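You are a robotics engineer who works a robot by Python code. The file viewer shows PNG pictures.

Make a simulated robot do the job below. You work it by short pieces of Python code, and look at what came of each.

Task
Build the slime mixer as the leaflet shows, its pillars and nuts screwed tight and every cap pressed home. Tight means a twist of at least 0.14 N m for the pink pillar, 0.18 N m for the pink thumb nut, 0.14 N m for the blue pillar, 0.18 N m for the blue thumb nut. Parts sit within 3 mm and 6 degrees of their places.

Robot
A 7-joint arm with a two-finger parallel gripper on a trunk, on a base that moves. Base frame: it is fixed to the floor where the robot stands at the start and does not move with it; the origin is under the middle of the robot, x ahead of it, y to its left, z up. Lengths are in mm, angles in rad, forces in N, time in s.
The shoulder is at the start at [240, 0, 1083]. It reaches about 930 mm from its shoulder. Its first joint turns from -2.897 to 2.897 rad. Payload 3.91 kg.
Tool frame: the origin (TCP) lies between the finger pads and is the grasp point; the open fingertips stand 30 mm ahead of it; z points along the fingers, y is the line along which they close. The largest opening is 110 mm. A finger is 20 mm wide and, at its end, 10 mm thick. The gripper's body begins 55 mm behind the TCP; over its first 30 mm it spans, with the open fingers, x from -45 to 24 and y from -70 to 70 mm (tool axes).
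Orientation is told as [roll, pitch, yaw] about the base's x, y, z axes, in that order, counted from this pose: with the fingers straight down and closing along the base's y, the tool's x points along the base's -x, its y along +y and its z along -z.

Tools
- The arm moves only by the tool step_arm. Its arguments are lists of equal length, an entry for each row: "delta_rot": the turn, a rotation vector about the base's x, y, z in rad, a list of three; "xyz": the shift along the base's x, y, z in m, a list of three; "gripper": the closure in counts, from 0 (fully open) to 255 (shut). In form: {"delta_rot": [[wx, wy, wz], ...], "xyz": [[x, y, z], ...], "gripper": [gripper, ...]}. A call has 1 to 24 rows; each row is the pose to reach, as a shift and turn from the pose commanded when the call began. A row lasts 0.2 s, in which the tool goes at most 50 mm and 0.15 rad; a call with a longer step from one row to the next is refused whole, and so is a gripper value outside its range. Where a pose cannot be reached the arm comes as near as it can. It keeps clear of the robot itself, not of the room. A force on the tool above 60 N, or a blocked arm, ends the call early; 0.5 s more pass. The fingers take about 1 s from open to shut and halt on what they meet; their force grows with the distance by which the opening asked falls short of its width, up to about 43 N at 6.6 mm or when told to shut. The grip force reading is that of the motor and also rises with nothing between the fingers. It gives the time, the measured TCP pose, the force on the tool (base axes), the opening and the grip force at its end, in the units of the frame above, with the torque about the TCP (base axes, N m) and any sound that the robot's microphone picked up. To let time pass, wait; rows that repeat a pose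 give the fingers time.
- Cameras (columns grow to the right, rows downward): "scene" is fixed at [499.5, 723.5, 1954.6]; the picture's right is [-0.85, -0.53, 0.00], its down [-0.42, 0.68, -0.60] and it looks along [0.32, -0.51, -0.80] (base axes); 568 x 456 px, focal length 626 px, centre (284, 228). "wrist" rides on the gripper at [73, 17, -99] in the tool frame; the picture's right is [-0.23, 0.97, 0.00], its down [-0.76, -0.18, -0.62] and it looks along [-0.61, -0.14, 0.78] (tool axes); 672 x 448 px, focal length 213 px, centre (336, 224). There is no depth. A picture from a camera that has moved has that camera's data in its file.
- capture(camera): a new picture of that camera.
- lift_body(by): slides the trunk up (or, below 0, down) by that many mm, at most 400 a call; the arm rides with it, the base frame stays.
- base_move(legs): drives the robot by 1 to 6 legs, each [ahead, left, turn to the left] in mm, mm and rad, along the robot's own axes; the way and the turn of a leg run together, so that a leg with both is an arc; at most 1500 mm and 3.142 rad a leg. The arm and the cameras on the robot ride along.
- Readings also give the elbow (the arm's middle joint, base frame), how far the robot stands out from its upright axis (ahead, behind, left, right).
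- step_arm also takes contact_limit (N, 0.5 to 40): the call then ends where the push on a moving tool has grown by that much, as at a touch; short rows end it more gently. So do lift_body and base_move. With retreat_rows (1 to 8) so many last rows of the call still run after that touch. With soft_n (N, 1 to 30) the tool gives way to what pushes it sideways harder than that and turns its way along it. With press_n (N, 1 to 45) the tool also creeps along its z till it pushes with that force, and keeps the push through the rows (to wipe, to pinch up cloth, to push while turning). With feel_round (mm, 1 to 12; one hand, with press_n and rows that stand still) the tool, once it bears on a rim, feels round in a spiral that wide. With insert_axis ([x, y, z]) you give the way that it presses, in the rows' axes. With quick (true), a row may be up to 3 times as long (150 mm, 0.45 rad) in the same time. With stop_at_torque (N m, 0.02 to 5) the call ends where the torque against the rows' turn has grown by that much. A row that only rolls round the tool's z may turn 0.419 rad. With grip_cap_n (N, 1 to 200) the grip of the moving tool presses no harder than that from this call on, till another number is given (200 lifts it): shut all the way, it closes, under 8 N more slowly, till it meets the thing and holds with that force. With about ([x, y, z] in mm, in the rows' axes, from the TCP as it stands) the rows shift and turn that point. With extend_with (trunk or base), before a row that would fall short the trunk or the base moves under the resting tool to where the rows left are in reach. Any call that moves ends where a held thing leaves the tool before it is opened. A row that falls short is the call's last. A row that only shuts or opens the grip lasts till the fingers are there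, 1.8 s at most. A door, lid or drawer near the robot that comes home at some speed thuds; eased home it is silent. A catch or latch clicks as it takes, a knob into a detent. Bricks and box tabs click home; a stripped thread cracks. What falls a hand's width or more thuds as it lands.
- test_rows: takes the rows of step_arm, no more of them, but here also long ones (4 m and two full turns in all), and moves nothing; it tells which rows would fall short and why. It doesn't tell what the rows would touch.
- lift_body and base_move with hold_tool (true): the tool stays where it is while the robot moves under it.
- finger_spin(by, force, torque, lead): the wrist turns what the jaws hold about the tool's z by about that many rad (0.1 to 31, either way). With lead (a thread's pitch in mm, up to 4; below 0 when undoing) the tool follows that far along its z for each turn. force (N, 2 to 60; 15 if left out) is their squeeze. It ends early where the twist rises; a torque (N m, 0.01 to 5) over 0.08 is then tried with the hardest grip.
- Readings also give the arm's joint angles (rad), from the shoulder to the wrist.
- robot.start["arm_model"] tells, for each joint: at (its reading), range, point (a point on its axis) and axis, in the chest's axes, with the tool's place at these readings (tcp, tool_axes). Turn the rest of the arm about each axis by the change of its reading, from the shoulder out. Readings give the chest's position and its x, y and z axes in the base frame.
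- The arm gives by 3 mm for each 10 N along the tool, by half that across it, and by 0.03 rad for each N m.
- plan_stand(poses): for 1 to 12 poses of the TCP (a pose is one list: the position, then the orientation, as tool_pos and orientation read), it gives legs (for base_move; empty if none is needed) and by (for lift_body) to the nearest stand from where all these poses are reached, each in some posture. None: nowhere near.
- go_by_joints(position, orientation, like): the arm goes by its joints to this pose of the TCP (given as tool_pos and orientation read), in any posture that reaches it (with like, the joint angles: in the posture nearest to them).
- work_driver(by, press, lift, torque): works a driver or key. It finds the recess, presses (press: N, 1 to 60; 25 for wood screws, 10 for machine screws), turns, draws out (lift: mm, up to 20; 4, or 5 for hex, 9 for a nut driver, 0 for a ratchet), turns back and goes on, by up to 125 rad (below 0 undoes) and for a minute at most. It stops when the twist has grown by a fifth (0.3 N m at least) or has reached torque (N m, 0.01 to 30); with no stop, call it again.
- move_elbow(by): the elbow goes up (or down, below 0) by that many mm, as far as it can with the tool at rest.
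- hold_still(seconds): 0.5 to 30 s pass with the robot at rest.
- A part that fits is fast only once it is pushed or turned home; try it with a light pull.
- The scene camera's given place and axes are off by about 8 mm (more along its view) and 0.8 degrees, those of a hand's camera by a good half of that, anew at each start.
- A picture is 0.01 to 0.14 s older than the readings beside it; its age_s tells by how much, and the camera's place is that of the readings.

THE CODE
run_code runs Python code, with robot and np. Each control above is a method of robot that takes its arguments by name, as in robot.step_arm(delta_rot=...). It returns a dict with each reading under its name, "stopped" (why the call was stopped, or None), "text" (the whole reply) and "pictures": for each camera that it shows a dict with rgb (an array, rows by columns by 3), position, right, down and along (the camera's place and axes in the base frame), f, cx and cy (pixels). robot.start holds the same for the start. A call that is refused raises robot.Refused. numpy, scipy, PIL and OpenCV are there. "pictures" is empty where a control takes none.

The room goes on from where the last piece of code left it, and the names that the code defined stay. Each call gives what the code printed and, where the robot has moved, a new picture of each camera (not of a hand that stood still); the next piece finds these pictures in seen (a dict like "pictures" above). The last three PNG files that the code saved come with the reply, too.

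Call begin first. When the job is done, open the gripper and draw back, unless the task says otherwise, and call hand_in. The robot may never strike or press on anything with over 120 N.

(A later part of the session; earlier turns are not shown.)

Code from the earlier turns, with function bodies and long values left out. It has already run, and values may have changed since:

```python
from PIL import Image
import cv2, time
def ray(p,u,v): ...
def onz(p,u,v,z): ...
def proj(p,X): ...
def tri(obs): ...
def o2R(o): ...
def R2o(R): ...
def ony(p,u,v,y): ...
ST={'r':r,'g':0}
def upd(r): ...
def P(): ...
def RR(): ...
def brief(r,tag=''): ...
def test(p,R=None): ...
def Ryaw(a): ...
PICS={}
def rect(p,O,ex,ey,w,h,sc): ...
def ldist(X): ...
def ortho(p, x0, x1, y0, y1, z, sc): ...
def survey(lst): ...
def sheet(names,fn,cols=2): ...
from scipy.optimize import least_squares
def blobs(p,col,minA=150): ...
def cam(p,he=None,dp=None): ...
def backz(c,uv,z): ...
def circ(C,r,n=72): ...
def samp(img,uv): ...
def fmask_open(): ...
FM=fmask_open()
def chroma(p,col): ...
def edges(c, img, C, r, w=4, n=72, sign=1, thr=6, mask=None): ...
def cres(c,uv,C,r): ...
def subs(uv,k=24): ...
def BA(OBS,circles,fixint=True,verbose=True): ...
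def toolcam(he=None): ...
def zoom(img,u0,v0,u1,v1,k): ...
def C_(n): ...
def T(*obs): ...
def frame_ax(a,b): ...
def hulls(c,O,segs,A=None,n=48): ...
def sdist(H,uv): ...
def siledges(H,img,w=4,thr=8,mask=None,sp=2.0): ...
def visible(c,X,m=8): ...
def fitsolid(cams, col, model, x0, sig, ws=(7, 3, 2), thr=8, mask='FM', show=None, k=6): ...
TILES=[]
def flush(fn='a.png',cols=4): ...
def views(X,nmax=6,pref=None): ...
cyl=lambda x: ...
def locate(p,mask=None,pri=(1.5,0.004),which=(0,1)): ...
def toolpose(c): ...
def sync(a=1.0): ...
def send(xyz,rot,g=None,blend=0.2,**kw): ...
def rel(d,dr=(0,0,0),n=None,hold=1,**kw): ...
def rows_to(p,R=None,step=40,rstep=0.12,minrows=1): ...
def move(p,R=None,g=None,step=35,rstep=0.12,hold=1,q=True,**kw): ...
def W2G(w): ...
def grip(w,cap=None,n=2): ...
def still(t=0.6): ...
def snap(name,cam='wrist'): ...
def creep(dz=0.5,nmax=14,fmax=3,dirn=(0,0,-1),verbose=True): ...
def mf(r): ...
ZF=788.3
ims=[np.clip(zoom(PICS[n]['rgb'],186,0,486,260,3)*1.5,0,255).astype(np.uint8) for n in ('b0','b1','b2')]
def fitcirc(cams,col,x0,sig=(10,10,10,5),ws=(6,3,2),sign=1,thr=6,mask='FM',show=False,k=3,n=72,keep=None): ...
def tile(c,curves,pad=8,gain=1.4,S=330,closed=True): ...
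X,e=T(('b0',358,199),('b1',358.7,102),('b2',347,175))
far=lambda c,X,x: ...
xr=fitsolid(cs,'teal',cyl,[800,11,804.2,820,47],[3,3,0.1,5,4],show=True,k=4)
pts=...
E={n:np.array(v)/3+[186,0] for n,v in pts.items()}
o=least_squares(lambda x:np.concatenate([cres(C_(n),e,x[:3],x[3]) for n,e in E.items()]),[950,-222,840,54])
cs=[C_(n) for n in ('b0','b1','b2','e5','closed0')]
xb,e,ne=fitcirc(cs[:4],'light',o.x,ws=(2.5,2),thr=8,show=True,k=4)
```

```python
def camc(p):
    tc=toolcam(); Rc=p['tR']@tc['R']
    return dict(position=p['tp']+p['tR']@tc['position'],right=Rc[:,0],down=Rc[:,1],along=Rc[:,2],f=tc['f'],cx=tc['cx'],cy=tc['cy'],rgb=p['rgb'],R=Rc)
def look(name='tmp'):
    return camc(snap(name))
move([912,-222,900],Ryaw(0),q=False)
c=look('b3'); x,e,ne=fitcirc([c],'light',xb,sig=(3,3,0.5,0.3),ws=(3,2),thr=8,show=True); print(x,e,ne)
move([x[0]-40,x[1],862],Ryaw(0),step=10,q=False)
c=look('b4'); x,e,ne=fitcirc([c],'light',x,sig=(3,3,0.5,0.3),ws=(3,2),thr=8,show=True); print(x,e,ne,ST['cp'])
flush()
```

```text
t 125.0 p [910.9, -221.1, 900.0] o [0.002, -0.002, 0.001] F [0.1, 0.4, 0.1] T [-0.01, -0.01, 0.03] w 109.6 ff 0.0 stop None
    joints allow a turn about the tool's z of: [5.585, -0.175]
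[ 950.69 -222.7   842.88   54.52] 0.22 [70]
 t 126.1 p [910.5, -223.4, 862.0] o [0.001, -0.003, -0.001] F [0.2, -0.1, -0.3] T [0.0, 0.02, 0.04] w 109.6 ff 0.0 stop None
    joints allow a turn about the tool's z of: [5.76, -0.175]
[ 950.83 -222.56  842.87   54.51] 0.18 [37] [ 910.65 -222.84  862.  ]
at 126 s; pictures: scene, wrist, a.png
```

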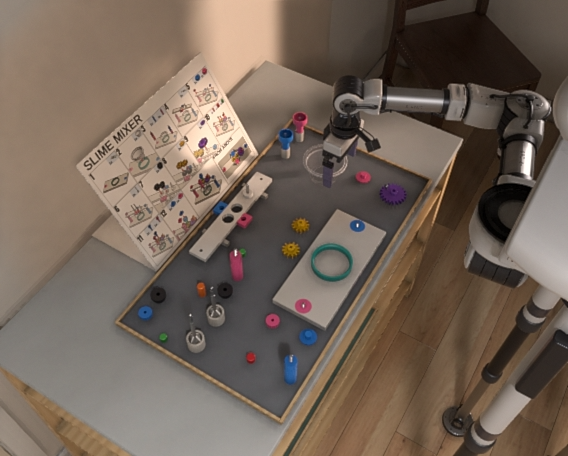

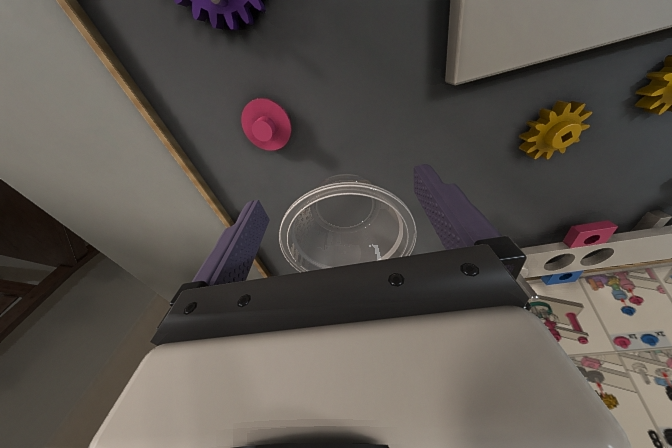

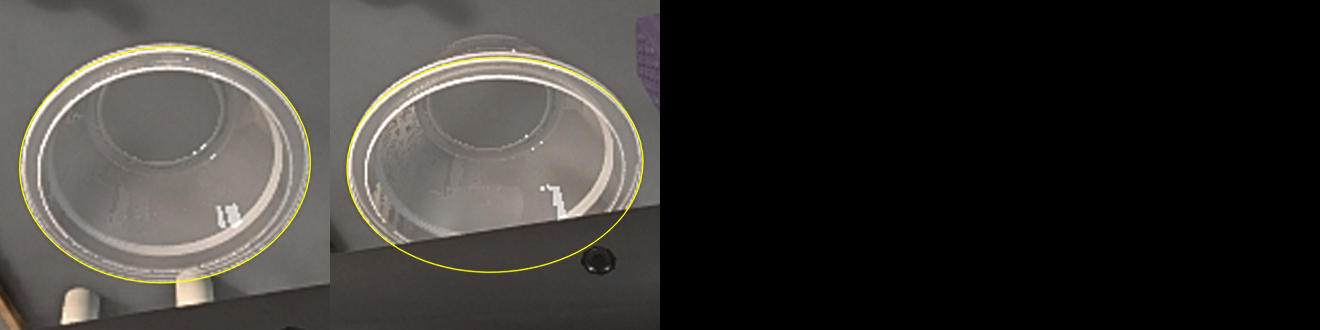

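```python
move([935,-222.6,862],step=5,q=False)
c=look('b5'); x,e,ne=fitcirc([c],'light',x,sig=(3,3,0.5,0.3),ws=(3,2),thr=8,show=True); print(x,e,ne,ST['cp'])
move([948,x[1],862],step=2,q=False)
c=look('b6'); x,e,ne=fitcirc([c],'light',x,sig=(3,3,0.5,0.3),ws=(5,3,2),thr=8,show=True); print(x,e,ne,ST['cp'])
flush()
```

```text
t 127.4 p [934.5, -222.7, 861.2] o [0.001, -0.002, -0.001] F [0.7, 0.4, 0.5] T [-0.01, 0.0, 0.03] w 109.6 ff 0.0 stop None
    joints allow a turn about the tool's z of: [5.76, -0.175]
[ 949.67 -222.51  843.     54.68] 0.3 [40] [ 934.9  -222.62  861.84]
 t 129.1 p [949.1, -220.9, 862.7] o [0.001, -0.003, 0.0] F [-0.4, -0.7, 0.1] T [0.02, 0.0, 0.0] w 109.6 ff 0.0 stop None
    joints allow a turn about the tool's z of: [5.76, -0.175]
[ 950.22 -222.11  842.94   54.63] 0.31 [47] [ 948.22 -222.19  862.14]
at 129 s; pictures: scene, wrist, a.png
```

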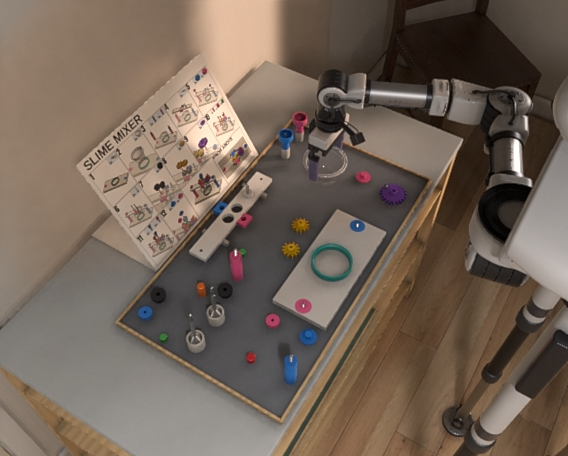

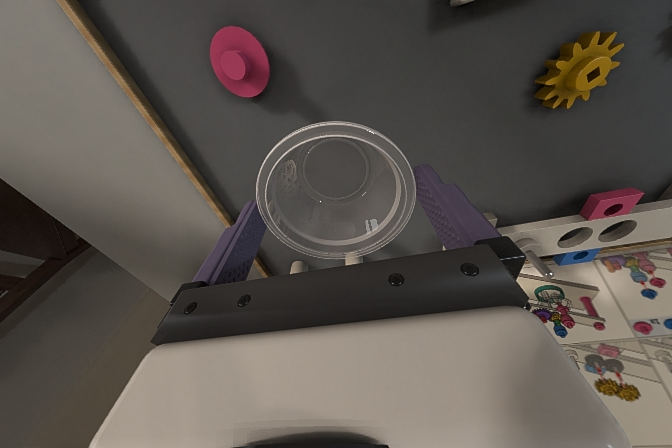

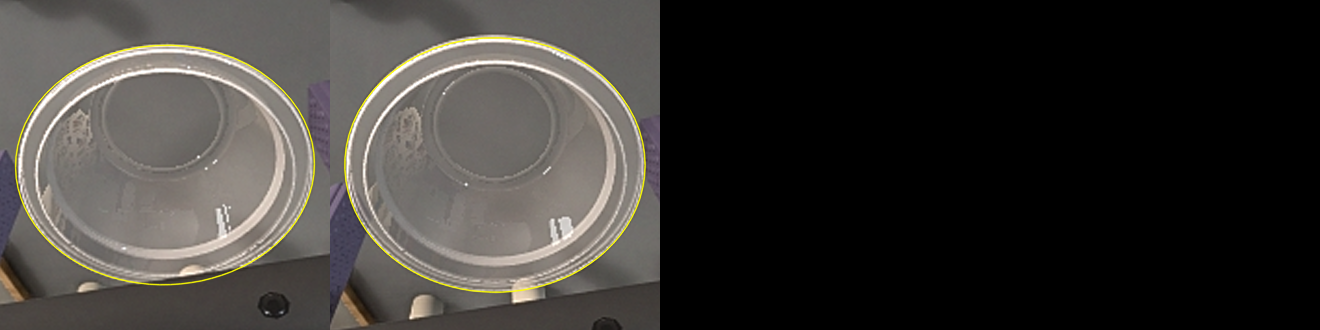

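```python
move([950.4,-222.2,862],step=2)
r=grip(95,cap=8,n=4); brief(r)
rel([0,0,8],n=2); r=still(); brief(r)
r=rel([0,0,60]); brief(r)
c=look('b7'); x,e,ne=fitcirc([c],'light',[*(ST['cp']+[0,0,-19]),54.6],sig=(3,3,2,0.3),ws=(5,3,2),thr=8,show=True); print(x,e,ne,x[:3]-ST['cp'])
flush()
```

```text
t 131.6 p [950.4, -221.9, 861.7] o [0.001, -0.003, 0.0] F [-0.4, 0.3, -0.7] T [-0.03, 0.01, 0.01] w 100.6 ff 6.0 stop None
    mean force: [0.03, 0.28, 0.2] | joints allow a turn about the tool's z of: [5.76, -0.175]
 t 133.0 p [950.8, -221.9, 870.4] o [0.0, -0.003, 0.0] F [-0.1, -0.5, -0.3] T [-0.01, 0.02, -0.02] w 97.0 ff 5.7 stop None
    mean force: [-0.59, 0.04, -0.63]
 t 134.0 p [950.9, -222.2, 929.4] o [0.0, -0.003, 0.0] F [0.2, 0.2, -0.9] T [-0.01, 0.01, 0.01] w 95.9 ff 3.7 stop None
    joints allow a turn about the tool's z of: [5.76, -0.175]
[ 951.15 -221.57  908.63   54.55] 0.68 [22] [  0.55   0.53 -21.29]
at 134 s; pictures: scene, wrist, a.png
```

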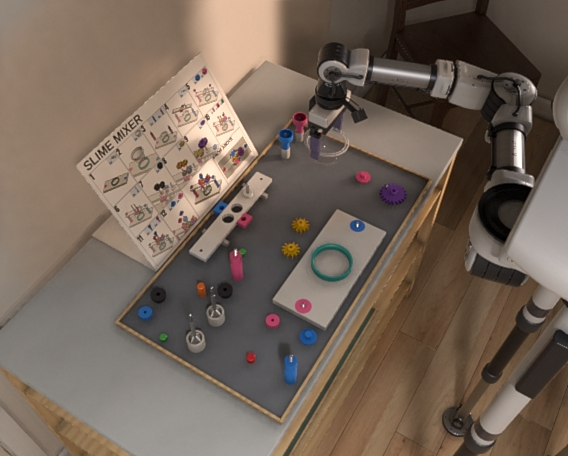

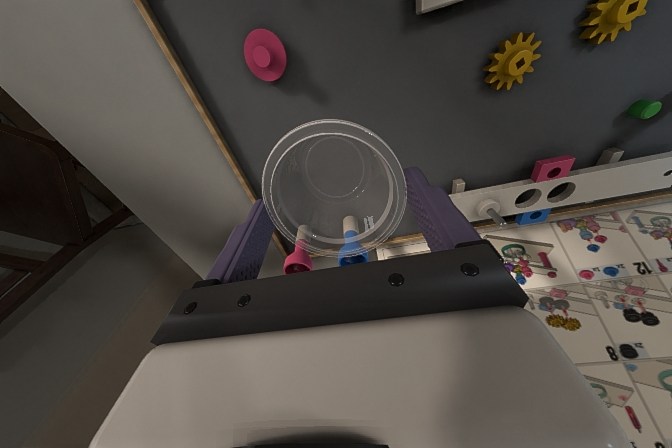

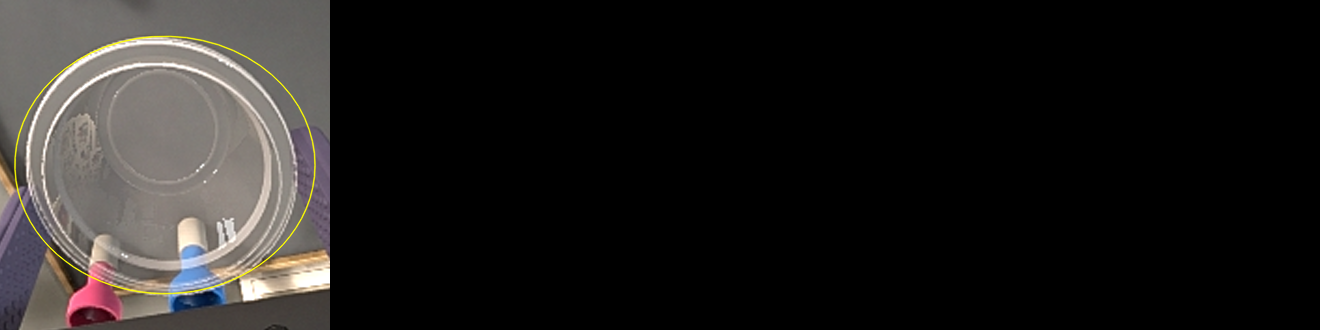

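```python
move([800,11.2,915],Ryaw(0),step=25,q=False)
p=snap('b8'); c=camc(p)
tile(c,[circ([800,11.2,819.2],45.6),circ([*ST['cp'][:2],ST['cp'][2]-74],35)],pad=40,S=660)
move([800,11.2,886],step=6,q=False)
r=rel([0,0,-9],n=9,contact_limit=2); brief(r); r=still(); brief(r)
flush(cols=1)
```

```text
t 137.0 p [800.3, 10.8, 915.2] o [0.002, 0.007, -0.002] F [-0.4, 0.5, 0.2] T [-0.03, -0.02, 0.0] w 95.9 ff 4.1 stop None
    joints allow a turn about the tool's z of: [4.887, -1.047]
 t 138.3 p [800.5, 10.6, 886.5] o [0.002, 0.007, 0.0] F [0.2, -0.9, 0.6] T [0.03, 0.01, -0.02] w 95.9 ff 4.6 stop None
    joints allow a turn about the tool's z of: [4.887, -1.047]
 t 141.0 p [799.1, 12.1, 878.1] o [0.002, 0.007, 0.0] F [0.5, 0.3, 0.2] T [-0.03, -0.01, -0.02] w 95.9 ff 3.7 stop stopped in row 10: the force on the tool changed by as much as was asked; the commanded pose now lies on the row's line, as far along as the tool got
    joints allow a turn about the tool's z of: [4.887, -1.047] | stopped in row 10: the force on the tool changed by as much as was asked; the commanded pose now lies on the row's line, as far along as the tool got
 t 141.6 p [799.1, 12.1, 878.1] o [0.002, 0.007, 0.0] F [0.4, 0.3, 0.1] T [0.01, -0.02, -0.02] w 95.9 ff 4.3 stop None
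    mean force: [0.37, 0.1, 0.25]
at 142 s; pictures: scene, wrist, a.png
```

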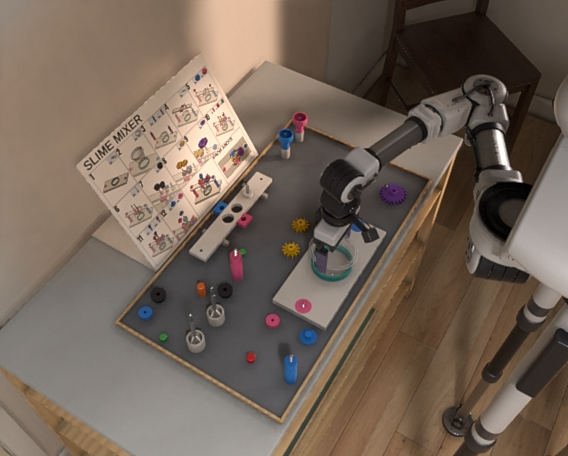

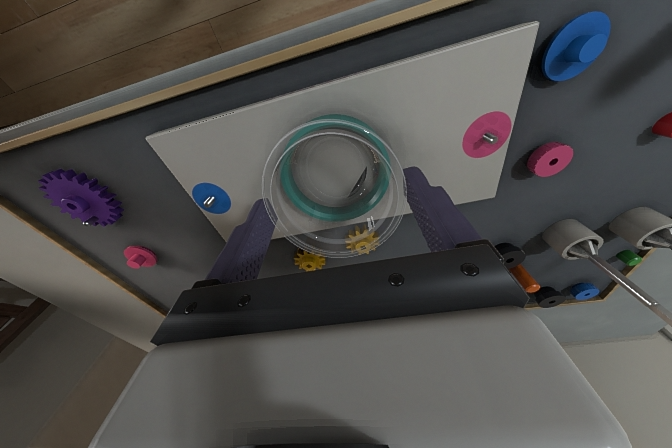

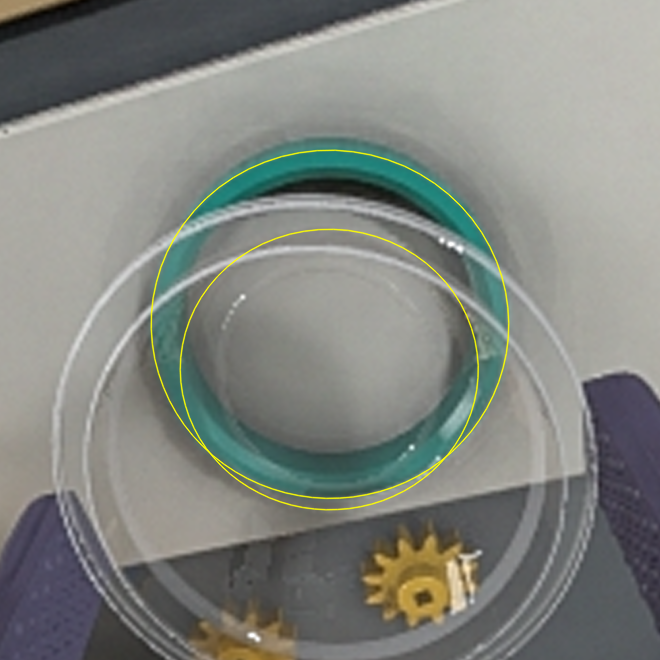

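```python
r=grip(110.2,cap=200,n=5); brief(r); r=still(1.0); brief(r)
c=look('b9'); x,e,ne=fitcirc([c],'light',[800,11.2,858.8,54.5],sig=(3,3,1,1),ws=(4,3,2),thr=8,show=True); print(x,e,ne,ST['cp'])
flush(cols=1)
```

```text
t 143.1 p [799.1, 12.1, 878.1] o [0.002, 0.007, 0.0] F [0.6, 1.2, -0.2] T [-0.03, 0.0, 0.02] w 109.8 ff 0.1 stop None
    mean force: [0.04, -0.14, -0.15] | joints allow a turn about the tool's z of: [4.887, -1.047]
 t 144.1 p [799.1, 12.1, 878.1] o [0.002, 0.007, 0.0] F [1.4, 0.0, 0.5] T [0.02, 0.0, 0.02] w 109.8 ff 0.0 stop None
    mean force: [0.26, 0.48, 0.12]
[798.54  12.56 858.49  53.69] 0.83 [30] [799.1  12.1 878.1]
at 144 s; pictures: scene, wrist, a.png
```

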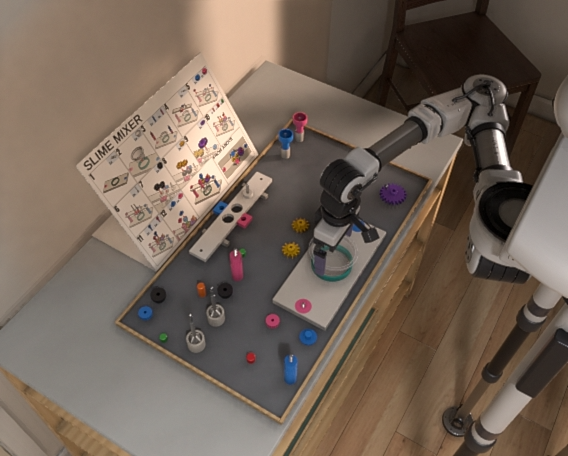

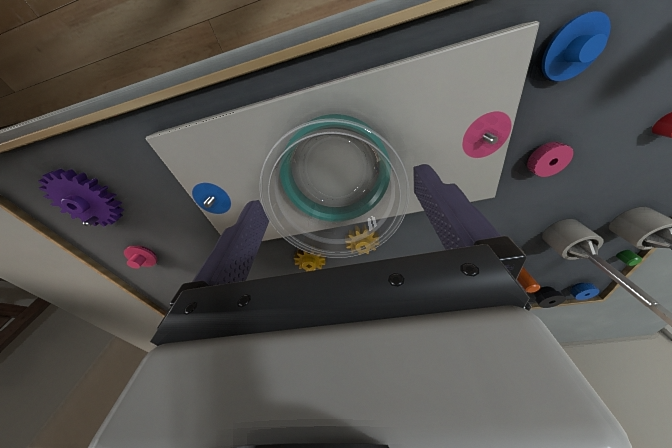

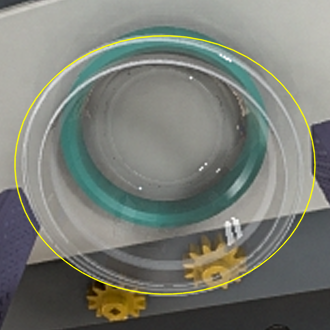

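```python
r=still(5); c1=look('b10')
rel([0,0,20],n=4); move([850,11,930]); c2=look('b11')
ims=[]
for c in (camc(PICS['b9']),c1,c2):
    I=ortho(c,730,870,-59,81,858.8,4.5).copy(); cv2.circle(I,(315,315),int(54.5*4.5),(255,255,0),1); ims.append(I)
I=ortho(camc(PICS['b6']),880,1020,-292,-152,842.9,4.5).copy(); cv2.circle(I,(315,315),int(54.5*4.5),(255,255,0),1); ims.append(I)
Image.fromarray(np.clip(np.vstack([np.hstack(ims[:2]),np.hstack(ims[2:])])*1.3,0,255).astype(np.uint8)).save('a.png')
```

```text
at 151 s; pictures: scene, wrist, a.png
```

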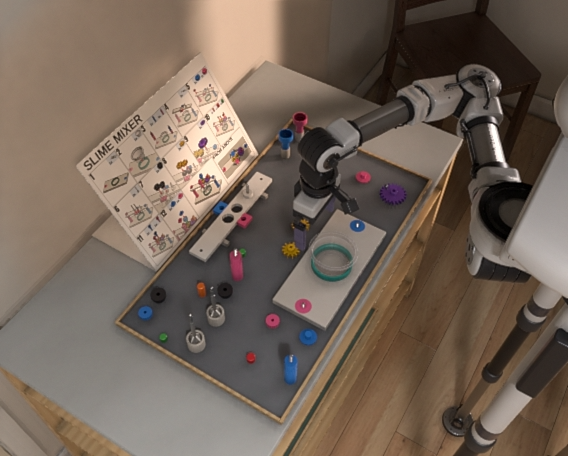

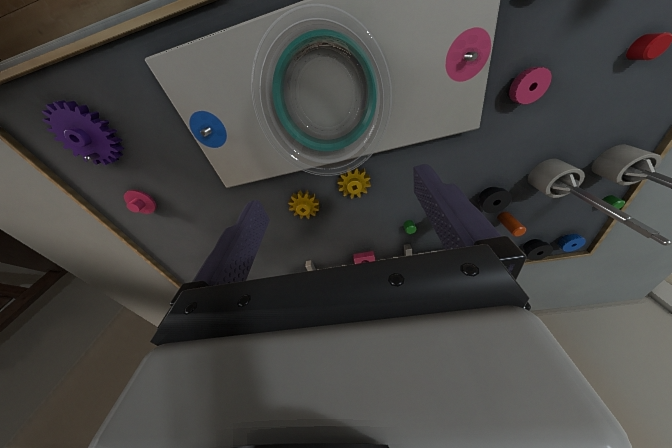

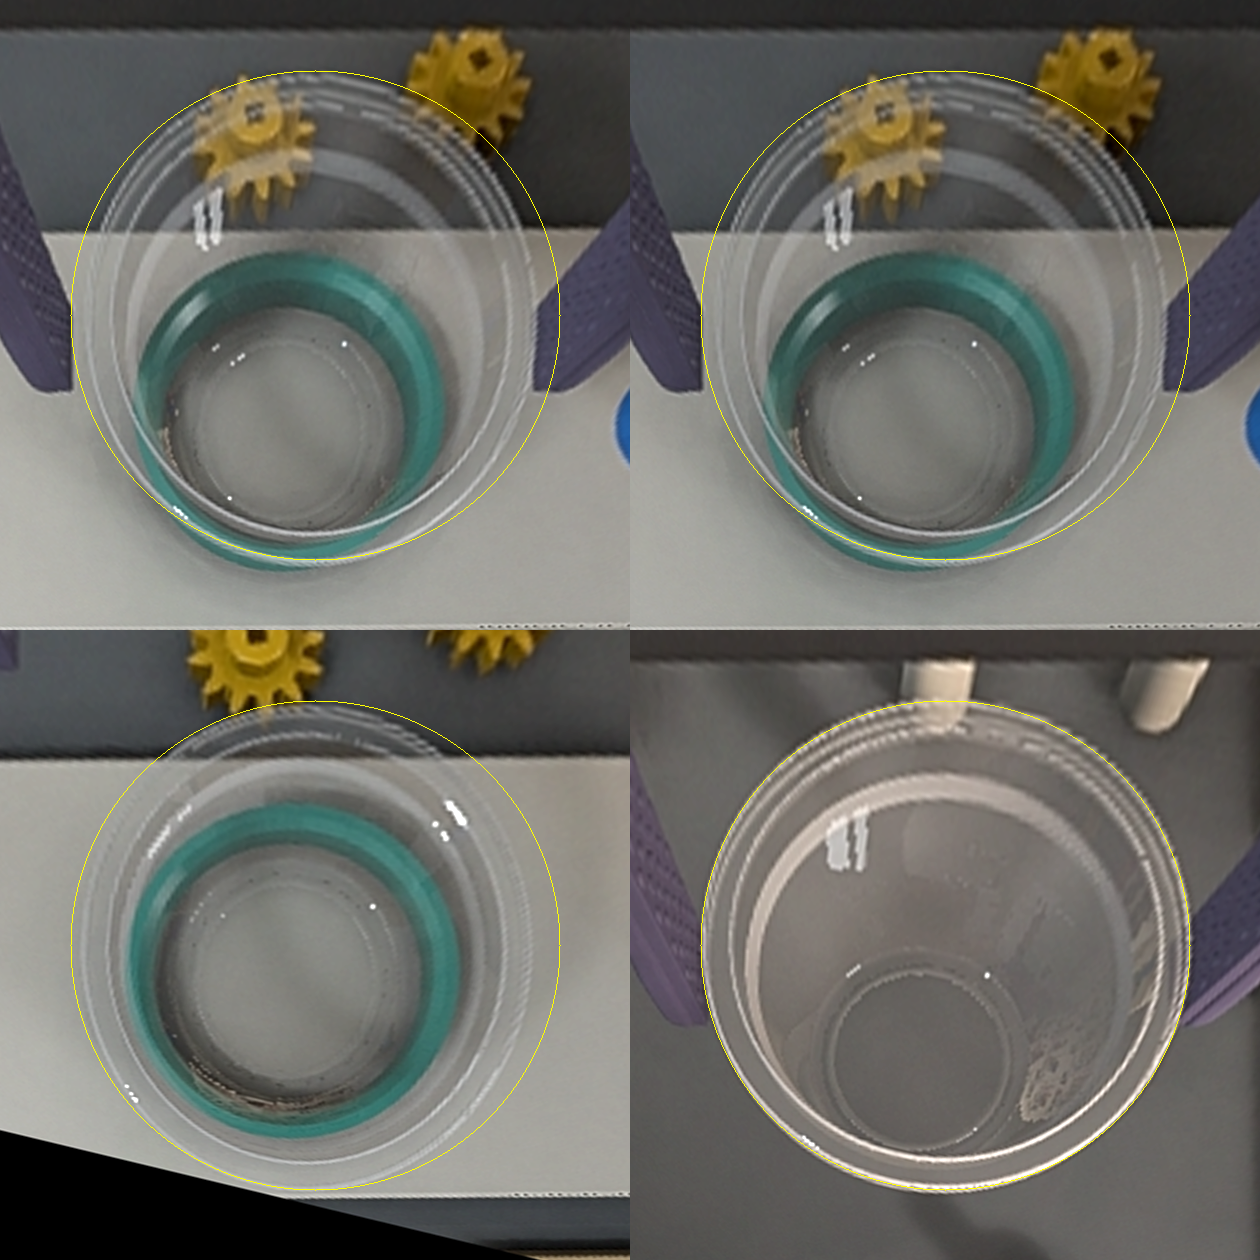

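```python
grip(50); move([800,11.2,900],Ryaw(0)); move([800,11.2,881.5],step=5,q=False)
def rimpic(c,z=858.8,k=3.2):
    I=ortho(c,730,870,-59,81,z,k).copy(); n=I.shape[0]//2; cv2.circle(I,(n,n),int(54.5*k),(255,255,0),1); return np.clip(I*1.3,0,255).astype(np.uint8)
ims=[rimpic(look())]
for w in (58,63,67,71):
    r=grip(w,cap=7,n=5); brief(r,w); ims.append(rimpic(look()))
r=grip(55,n=4); ims.append(rimpic(look()))
TILES[:]=ims; flush(cols=3)
```

```text
t 155.0 p [800.3, 10.0, 880.1] o [0.001, -0.001, 0.001] F [1.2, 0.7, 0.3] T [0.01, 0.0, -0.02] w 50.1 ff 0.0 stop None
    joints allow a turn about the tool's z of: [4.887, -1.047]
58 t 156.6 p [800.2, 10.0, 880.2] o [0.001, -0.001, 0.001] F [0.2, 0.5, -0.2] T [0.0, 0.03, 0.03] w 58.2 ff 0.0 stop None
    mean force: [0.16, 0.11, 0.13] | joints allow a turn about the tool's z of: [4.887, -1.047]
63 t 158.0 p [800.2, 10.0, 880.1] o [0.001, -0.001, 0.001] F [0.9, -0.3, 0.5] T [-0.02, -0.01, 0.01] w 61.0 ff 0.0 stop None
    mean force: [-0.18, 0.1, 0.0] | joints allow a turn about the tool's z of: [4.887, -1.047]
67 t 164.0 p [800.2, 10.0, 880.1] o [0.001, -0.001, 0.001] F [0.5, -0.4, 1.4] T [-0.04, 0.04, 0.03] w 62.6 ff 0.0 stop None
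    mean force: [-0.05, 0.01, -0.07] | joints allow a turn about the tool's z of: [4.887, -1.047]
71 t 170.0 p [800.2, 10.0, 880.1] o [0.001, -0.001, 0.001] F [-0.6, 0.0, 0.5] T [0.04, 0.02, 0.02] w 64.6 ff 0.1 stop None
    mean force: [0.11, -0.1, -0.16] | joints allow a turn about the tool's z of: [4.887, -1.047]
at 172 s; pictures: scene, wrist, a.png
```

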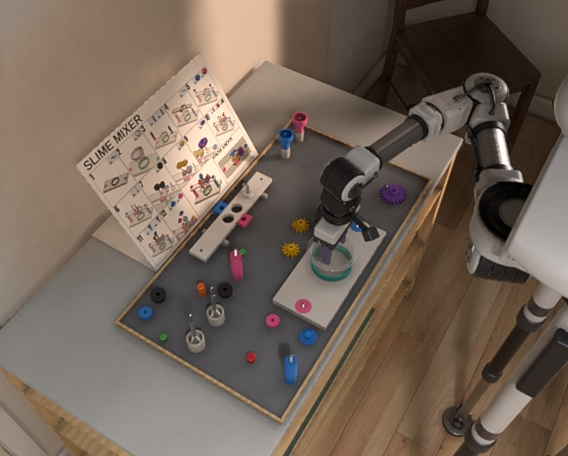

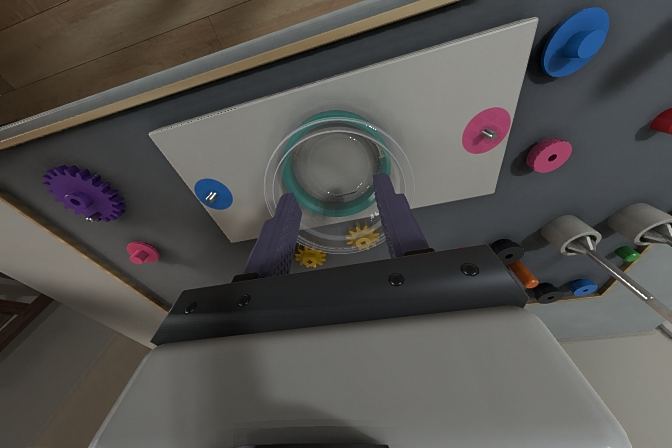

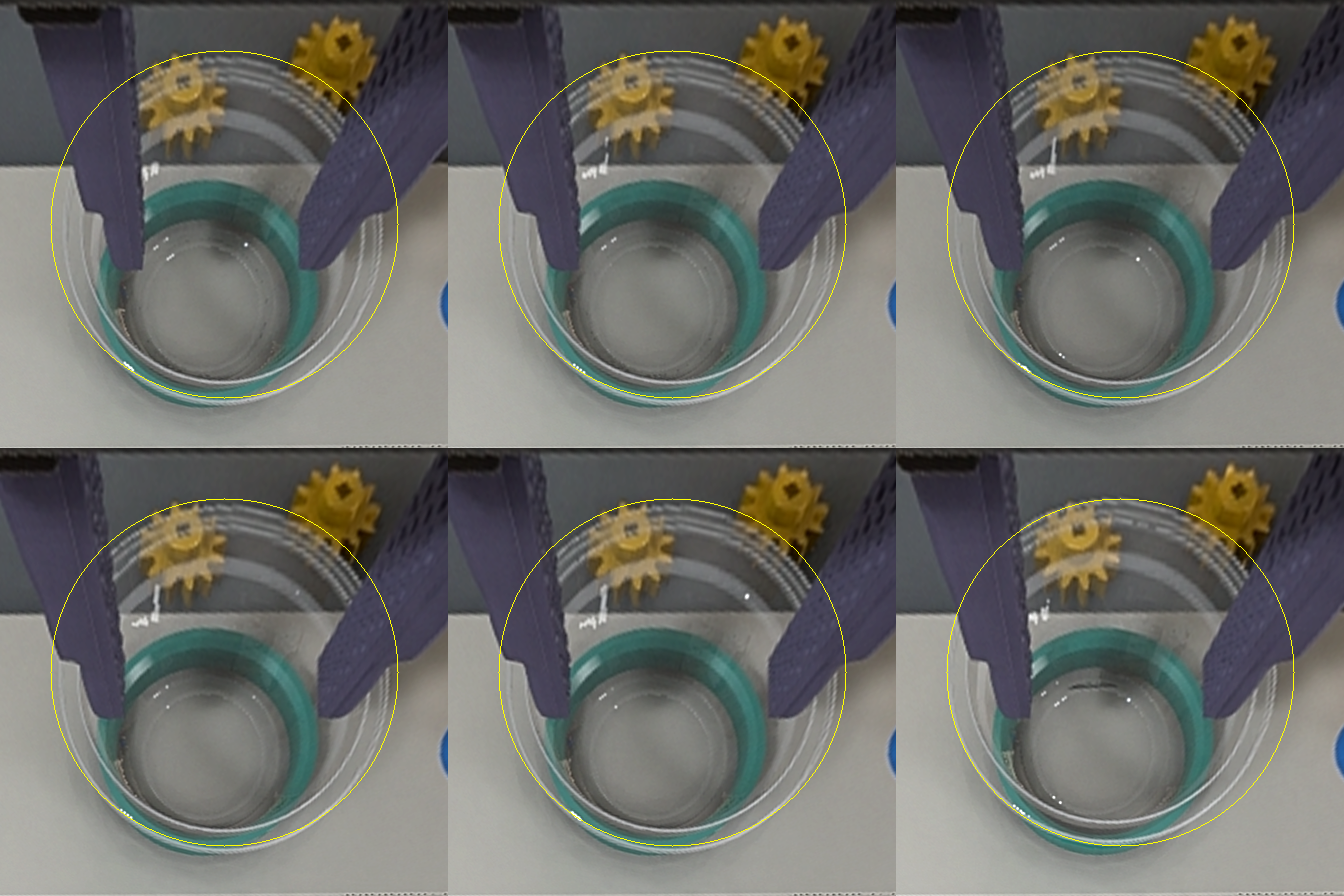

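```python
r=grip(45,cap=200,n=3); rel([0,0,30],n=4); grip(110.2)
move([845,11,935],Ryaw(0)); c1=look('b12')
move([800,-30,935],Ryaw(-1.57)); c2=look('b13')
move([770,30,935],Ryaw(-3.1)); c3=look('b14')
TILES[:]=[rimpic(c,k=4.5) for c in (c1,c2,c3)]+[rimpic(c1,z=805,k=4.5)]; flush(cols=2)
```

```text
at 183 s; pictures: scene, wrist, a.png
```

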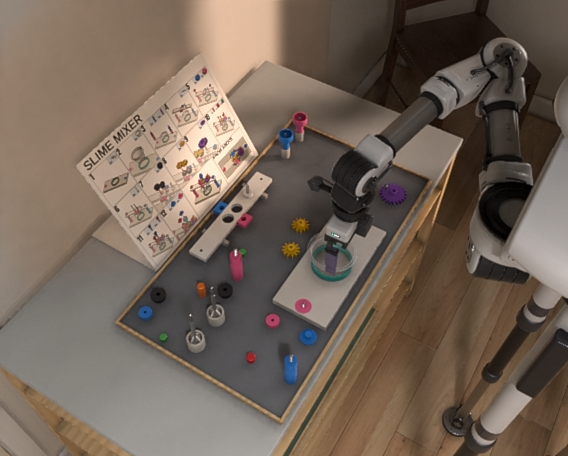

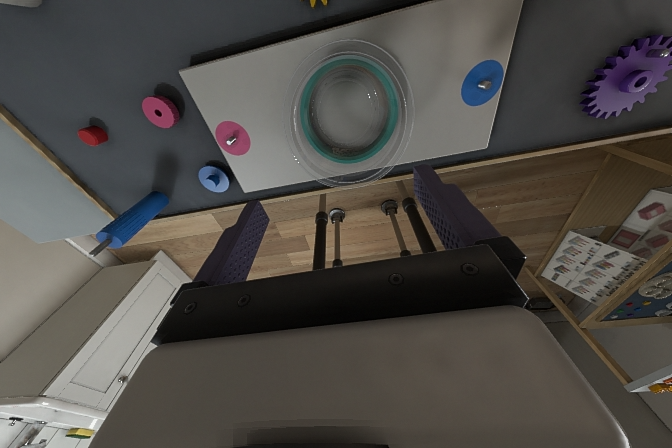

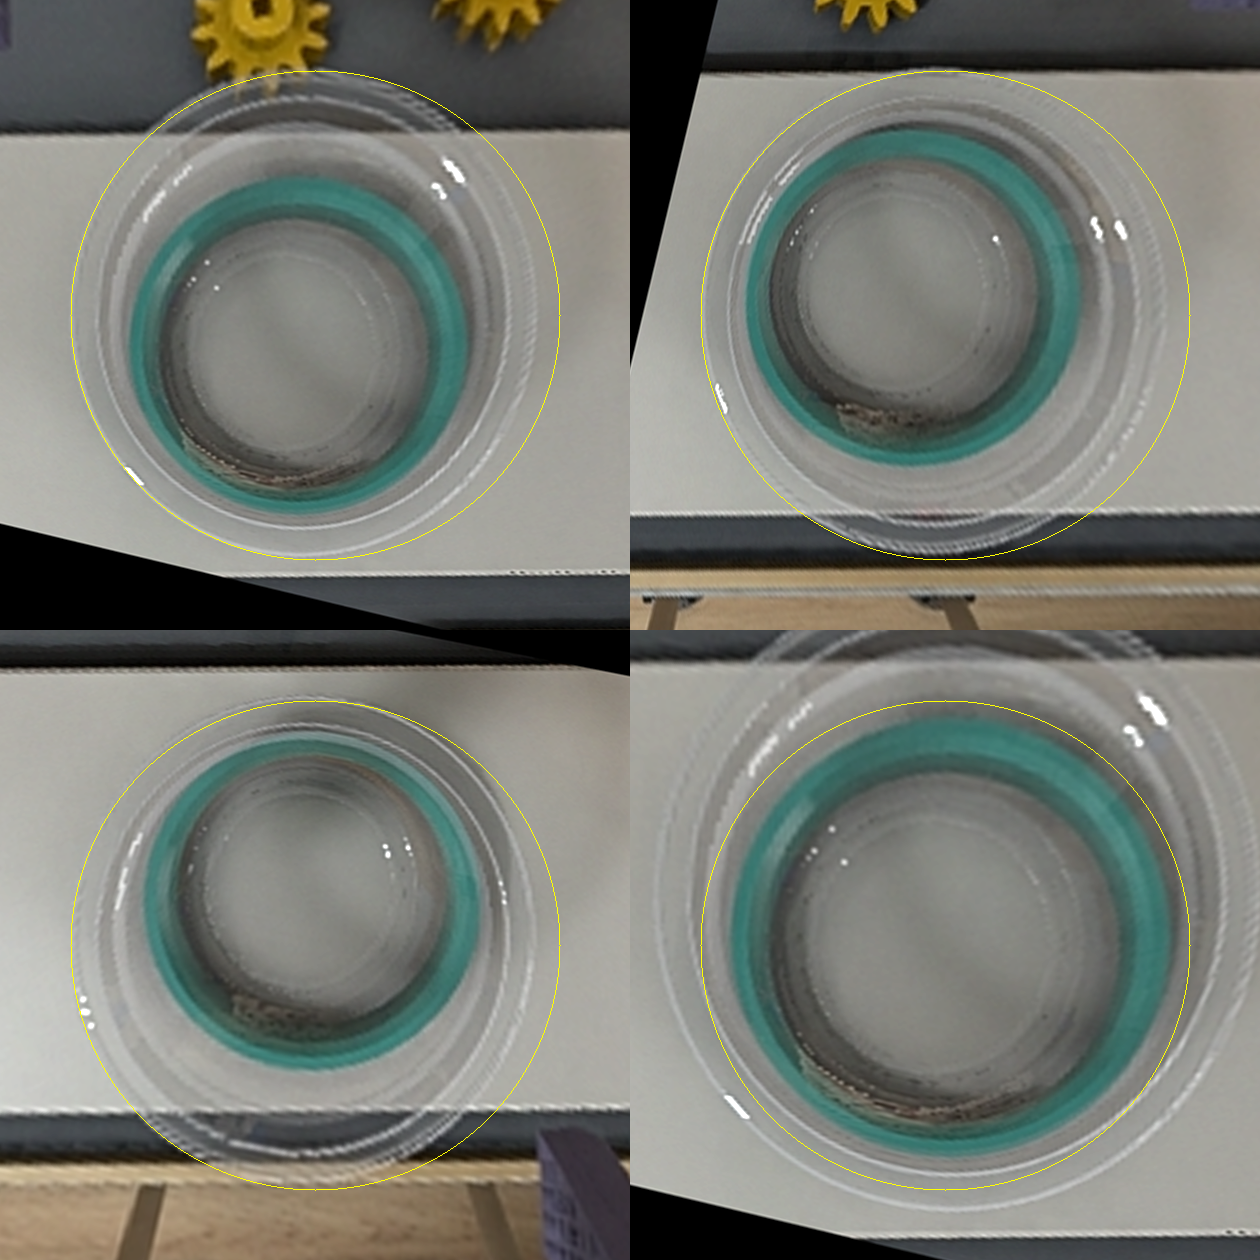

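```python
move([850,-9,935],Ryaw(0)); c1=look('b15')
still(30); c2=look('b16')
def cross(I):
    n=I.shape[0]//2; I=I.copy(); cv2.drawMarker(I,(n,n),(255,255,0),cv2.MARKER_CROSS,14,1); return I
TILES[:]=[cross(rimpic(c,k=4.5)) for c in (c1,c2)]+[cross(rimpic(c2,z=806,k=4.5))]
I=ortho(camc(PICS['b6']),880.5,1020.5,-292,-152,790,4.5).copy(); TILES.append(cross(np.clip(I*1.3,0,255).astype(np.uint8))); flush(cols=2)
```

```text
at 219 s; pictures: scene, wrist, a.png
```

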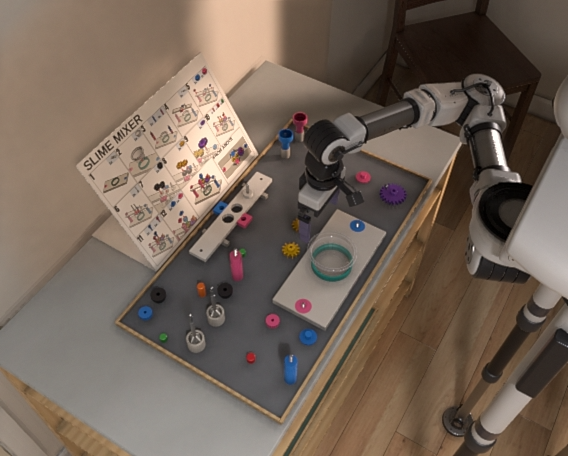

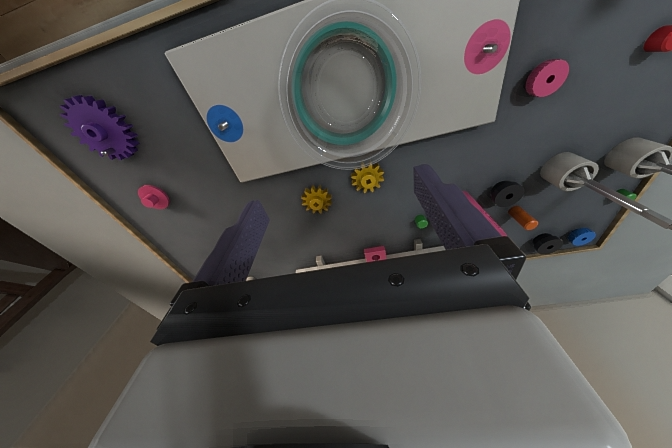

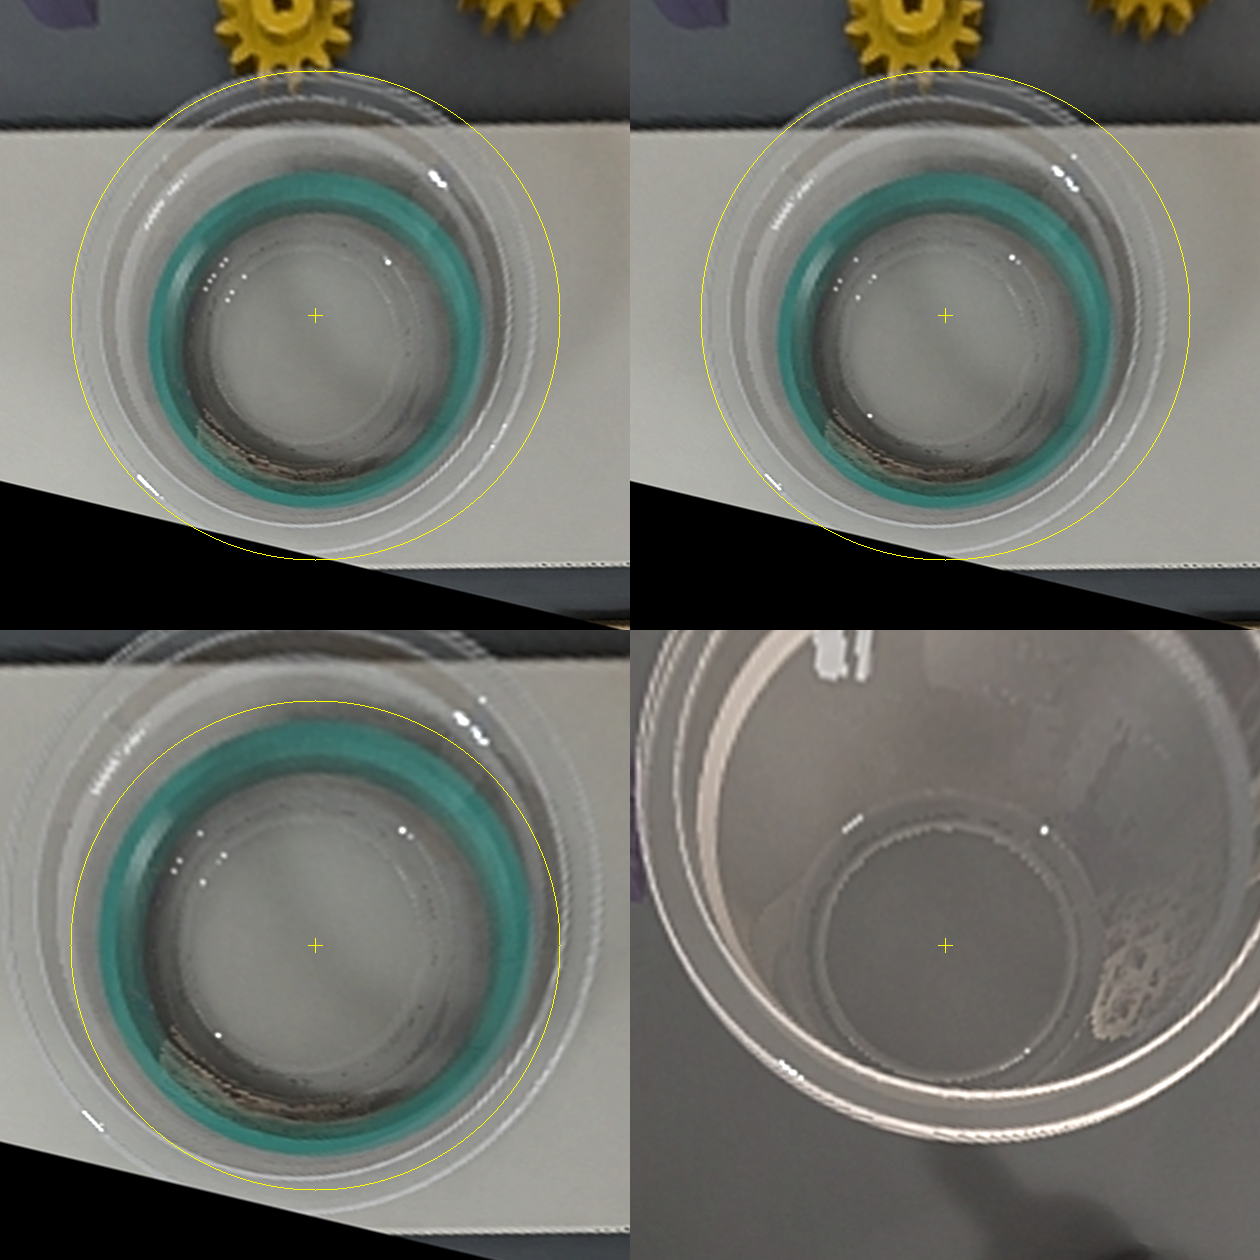

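```python
ims=[]
for n,xc,yc,z in [('b6',950.3,-222.2,842.9),('b9',800,11,858.8),('b10',800,11,858.8),('b11',800,11,858.8),('b12',800,11,858.8),('b13',800,11,858.8),('b14',800,11,858.8),('b15',800,11,858.8),('b16',800,11,858.8)]:
    I=ortho(camc(PICS[n]),xc-6,xc+6,yc-65,yc+65,z,10).astype(float); g=I.mean(2); g=np.clip((g-cv2.GaussianBlur(g,(0,0),25))*5+128,0,255)
    I=np.dstack([g]*3).astype(np.uint8)
    for y in range(-60,61,5): cv2.line(I,(650-y*10,0),(650-y*10,12),(255,255,0),1)
    cv2.putText(I,n,(600,60),0,0.8,(255,0,0),2); ims.append(I)
Image.fromarray(np.vstack(ims)).save('a.png')
```

```text
at 219 s; pictures: a.png
```

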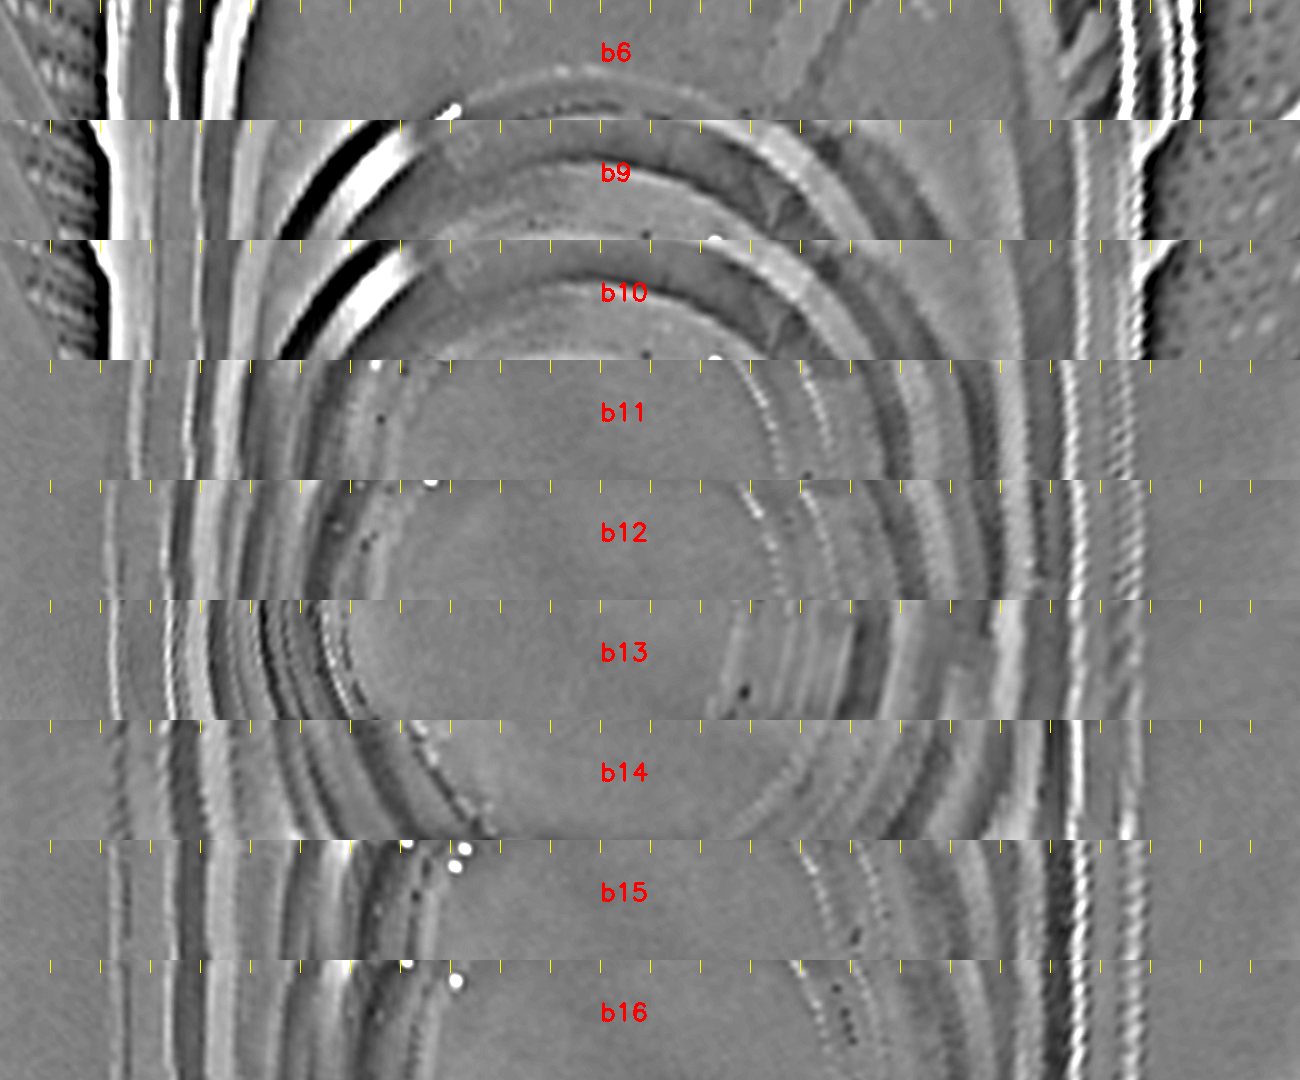

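```python
def strip(c,lab,xc=800,yc=11.2,z=858.8,x0=-6,x1=6):
    I=ortho(c,xc+x0,xc+x1,yc-65,yc+65,z,10).astype(float); g=I.mean(2); g=np.clip((g-cv2.GaussianBlur(g,(0,0),25))*5+128,0,255)
    I=np.dstack([g]*3).astype(np.uint8)
    for y in range(-60,61,5): cv2.line(I,(650-y*10,0),(650-y*10,12),(255,255,0),1)
    cv2.putText(I,lab,(600,60),0,0.8,(255,0,0),2); return I
def spread(w,cap=7,n=4,dz=0):
    grip(50); move([800,11.2,900],Ryaw(0)); move([800,11.2,882+dz],step=5)
    grip(58,cap=cap,n=2)
    for i in range(n):
        r=grip(w,cap=cap,n=1); print(w,r['clock'],r['grip_width'],r['finger_force'],r['ft_force'])
    grip(r['grip_width']-6,cap=cap,n=2); grip(50,cap=200); rel([0,0,25],n=3); move([850,-9,935],Ryaw(0)); return look()
ims=[strip(camc(PICS['b6']),'orig',950.3,-222.2,842.9),strip(camc(PICS['b16']),'before')]
c=spread(76); ims.append(strip(c,'76'))
Image.fromarray(np.vstack(ims)).save('a.png')
```

```text
76 228.7 67.1 0.1 [-0.4, 0.8, -0.7]
76 229.3 67.1 0.1 [-0.5, 0.0, -0.2]
76 229.8 67.1 0.1 [0.4, -0.1, 0.2]
76 230.4 67.2 0.1 [-0.2, 0.2, 0.9]
at 235 s; pictures: scene, wrist, a.png
```

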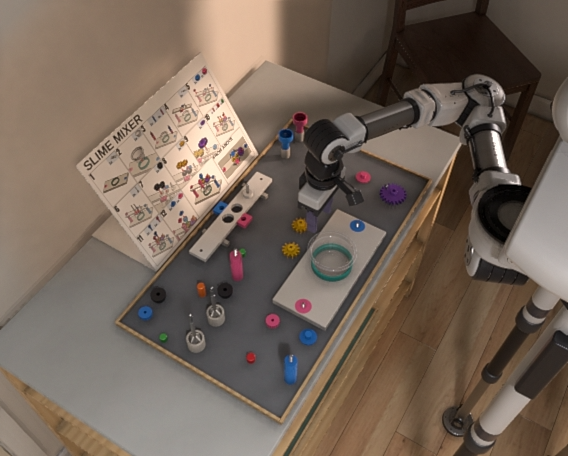

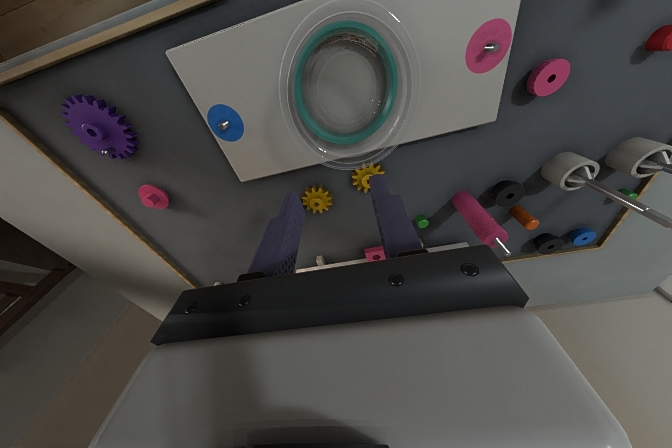

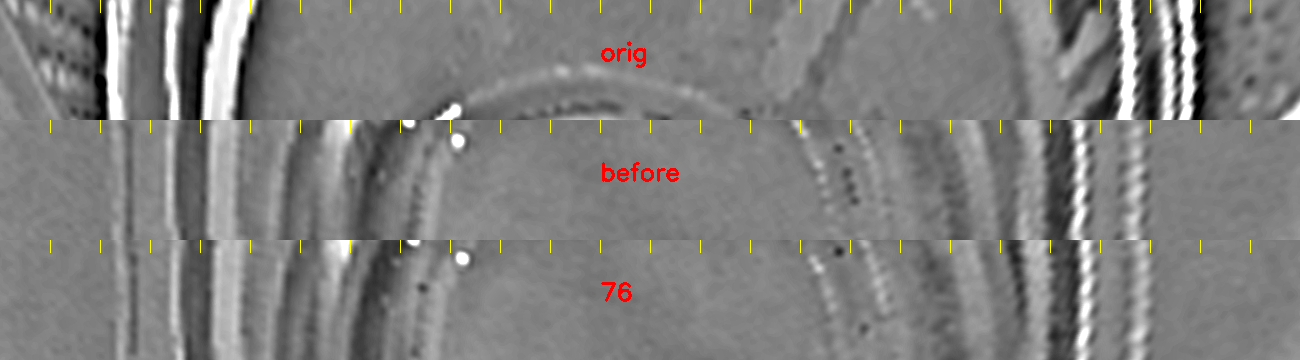

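```python
def hp(c,z,xc=800,yc=11.2,h=60,k=5,gain=6,sg=12,rings=()):
    I=ortho(c,xc-h,xc+h,yc-h,yc+h,z,k).astype(float); g=I.mean(2); g=np.clip((g-cv2.GaussianBlur(g,(0,0),sg))*gain+128,0,255)
    I=np.dstack([g]*3).astype(np.uint8); n=int(h*k)
    for r_ in rings: cv2.circle(I,(n,n),int(round(r_*k)),(255,255,0),1)
    cv2.drawMarker(I,(n,n),(255,255,0),cv2.MARKER_CROSS,14,1); return I
c=camc(PICS['tmp']); TILES[:]=[hp(c,806,rings=(28,)),hp(c,858.8,rings=(47.8,))]
grip(0,cap=8); move([800,11.2,900],Ryaw(0)); move([800,11.2,843],step=8,q=False)
for y in (-6,-9,-11):
    r=move([800,y,843],step=2,contact_limit=2); brief(r); TILES.append(hp(look(),806,rings=(28,)))
move([800,5,843],step=4); TILES.append(hp(look(),806,rings=(28,)))
flush(cols=3)
```

```text
t 241.5 p [801.9, 10.7, 843.7] o [0.0, 0.001, -0.003] F [0.8, 0.6, 0.1] T [-0.01, 0.02, 0.02] w 0.0 ff 16.7 stop None
    joints allow a turn about the tool's z of: [4.887, -1.047]
 t 243.7 p [800.2, -4.4, 843.2] o [0.0, -0.001, -0.003] F [-0.4, 1.0, -0.6] T [0.0, 0.0, -0.02] w 0.0 ff 17.1 stop None
    joints allow a turn about the tool's z of: [4.887, -1.047]
 t 244.5 p [801.4, -7.8, 842.5] o [0.0, -0.001, -0.003] F [0.4, -0.3, 0.5] T [0.03, 0.02, -0.02] w 0.0 ff 16.5 stop None
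    joints allow a turn about the tool's z of: [4.887, -1.047]
 t 245.3 p [799.2, -10.3, 842.2] o [0.0, -0.001, -0.003] F [-0.7, 0.6, 0.2] T [0.01, 0.0, -0.01] w 0.0 ff 17.2 stop None
    joints allow a turn about the tool's z of: [4.887, -1.047]
at 247 s; pictures: scene, wrist, a.png
```

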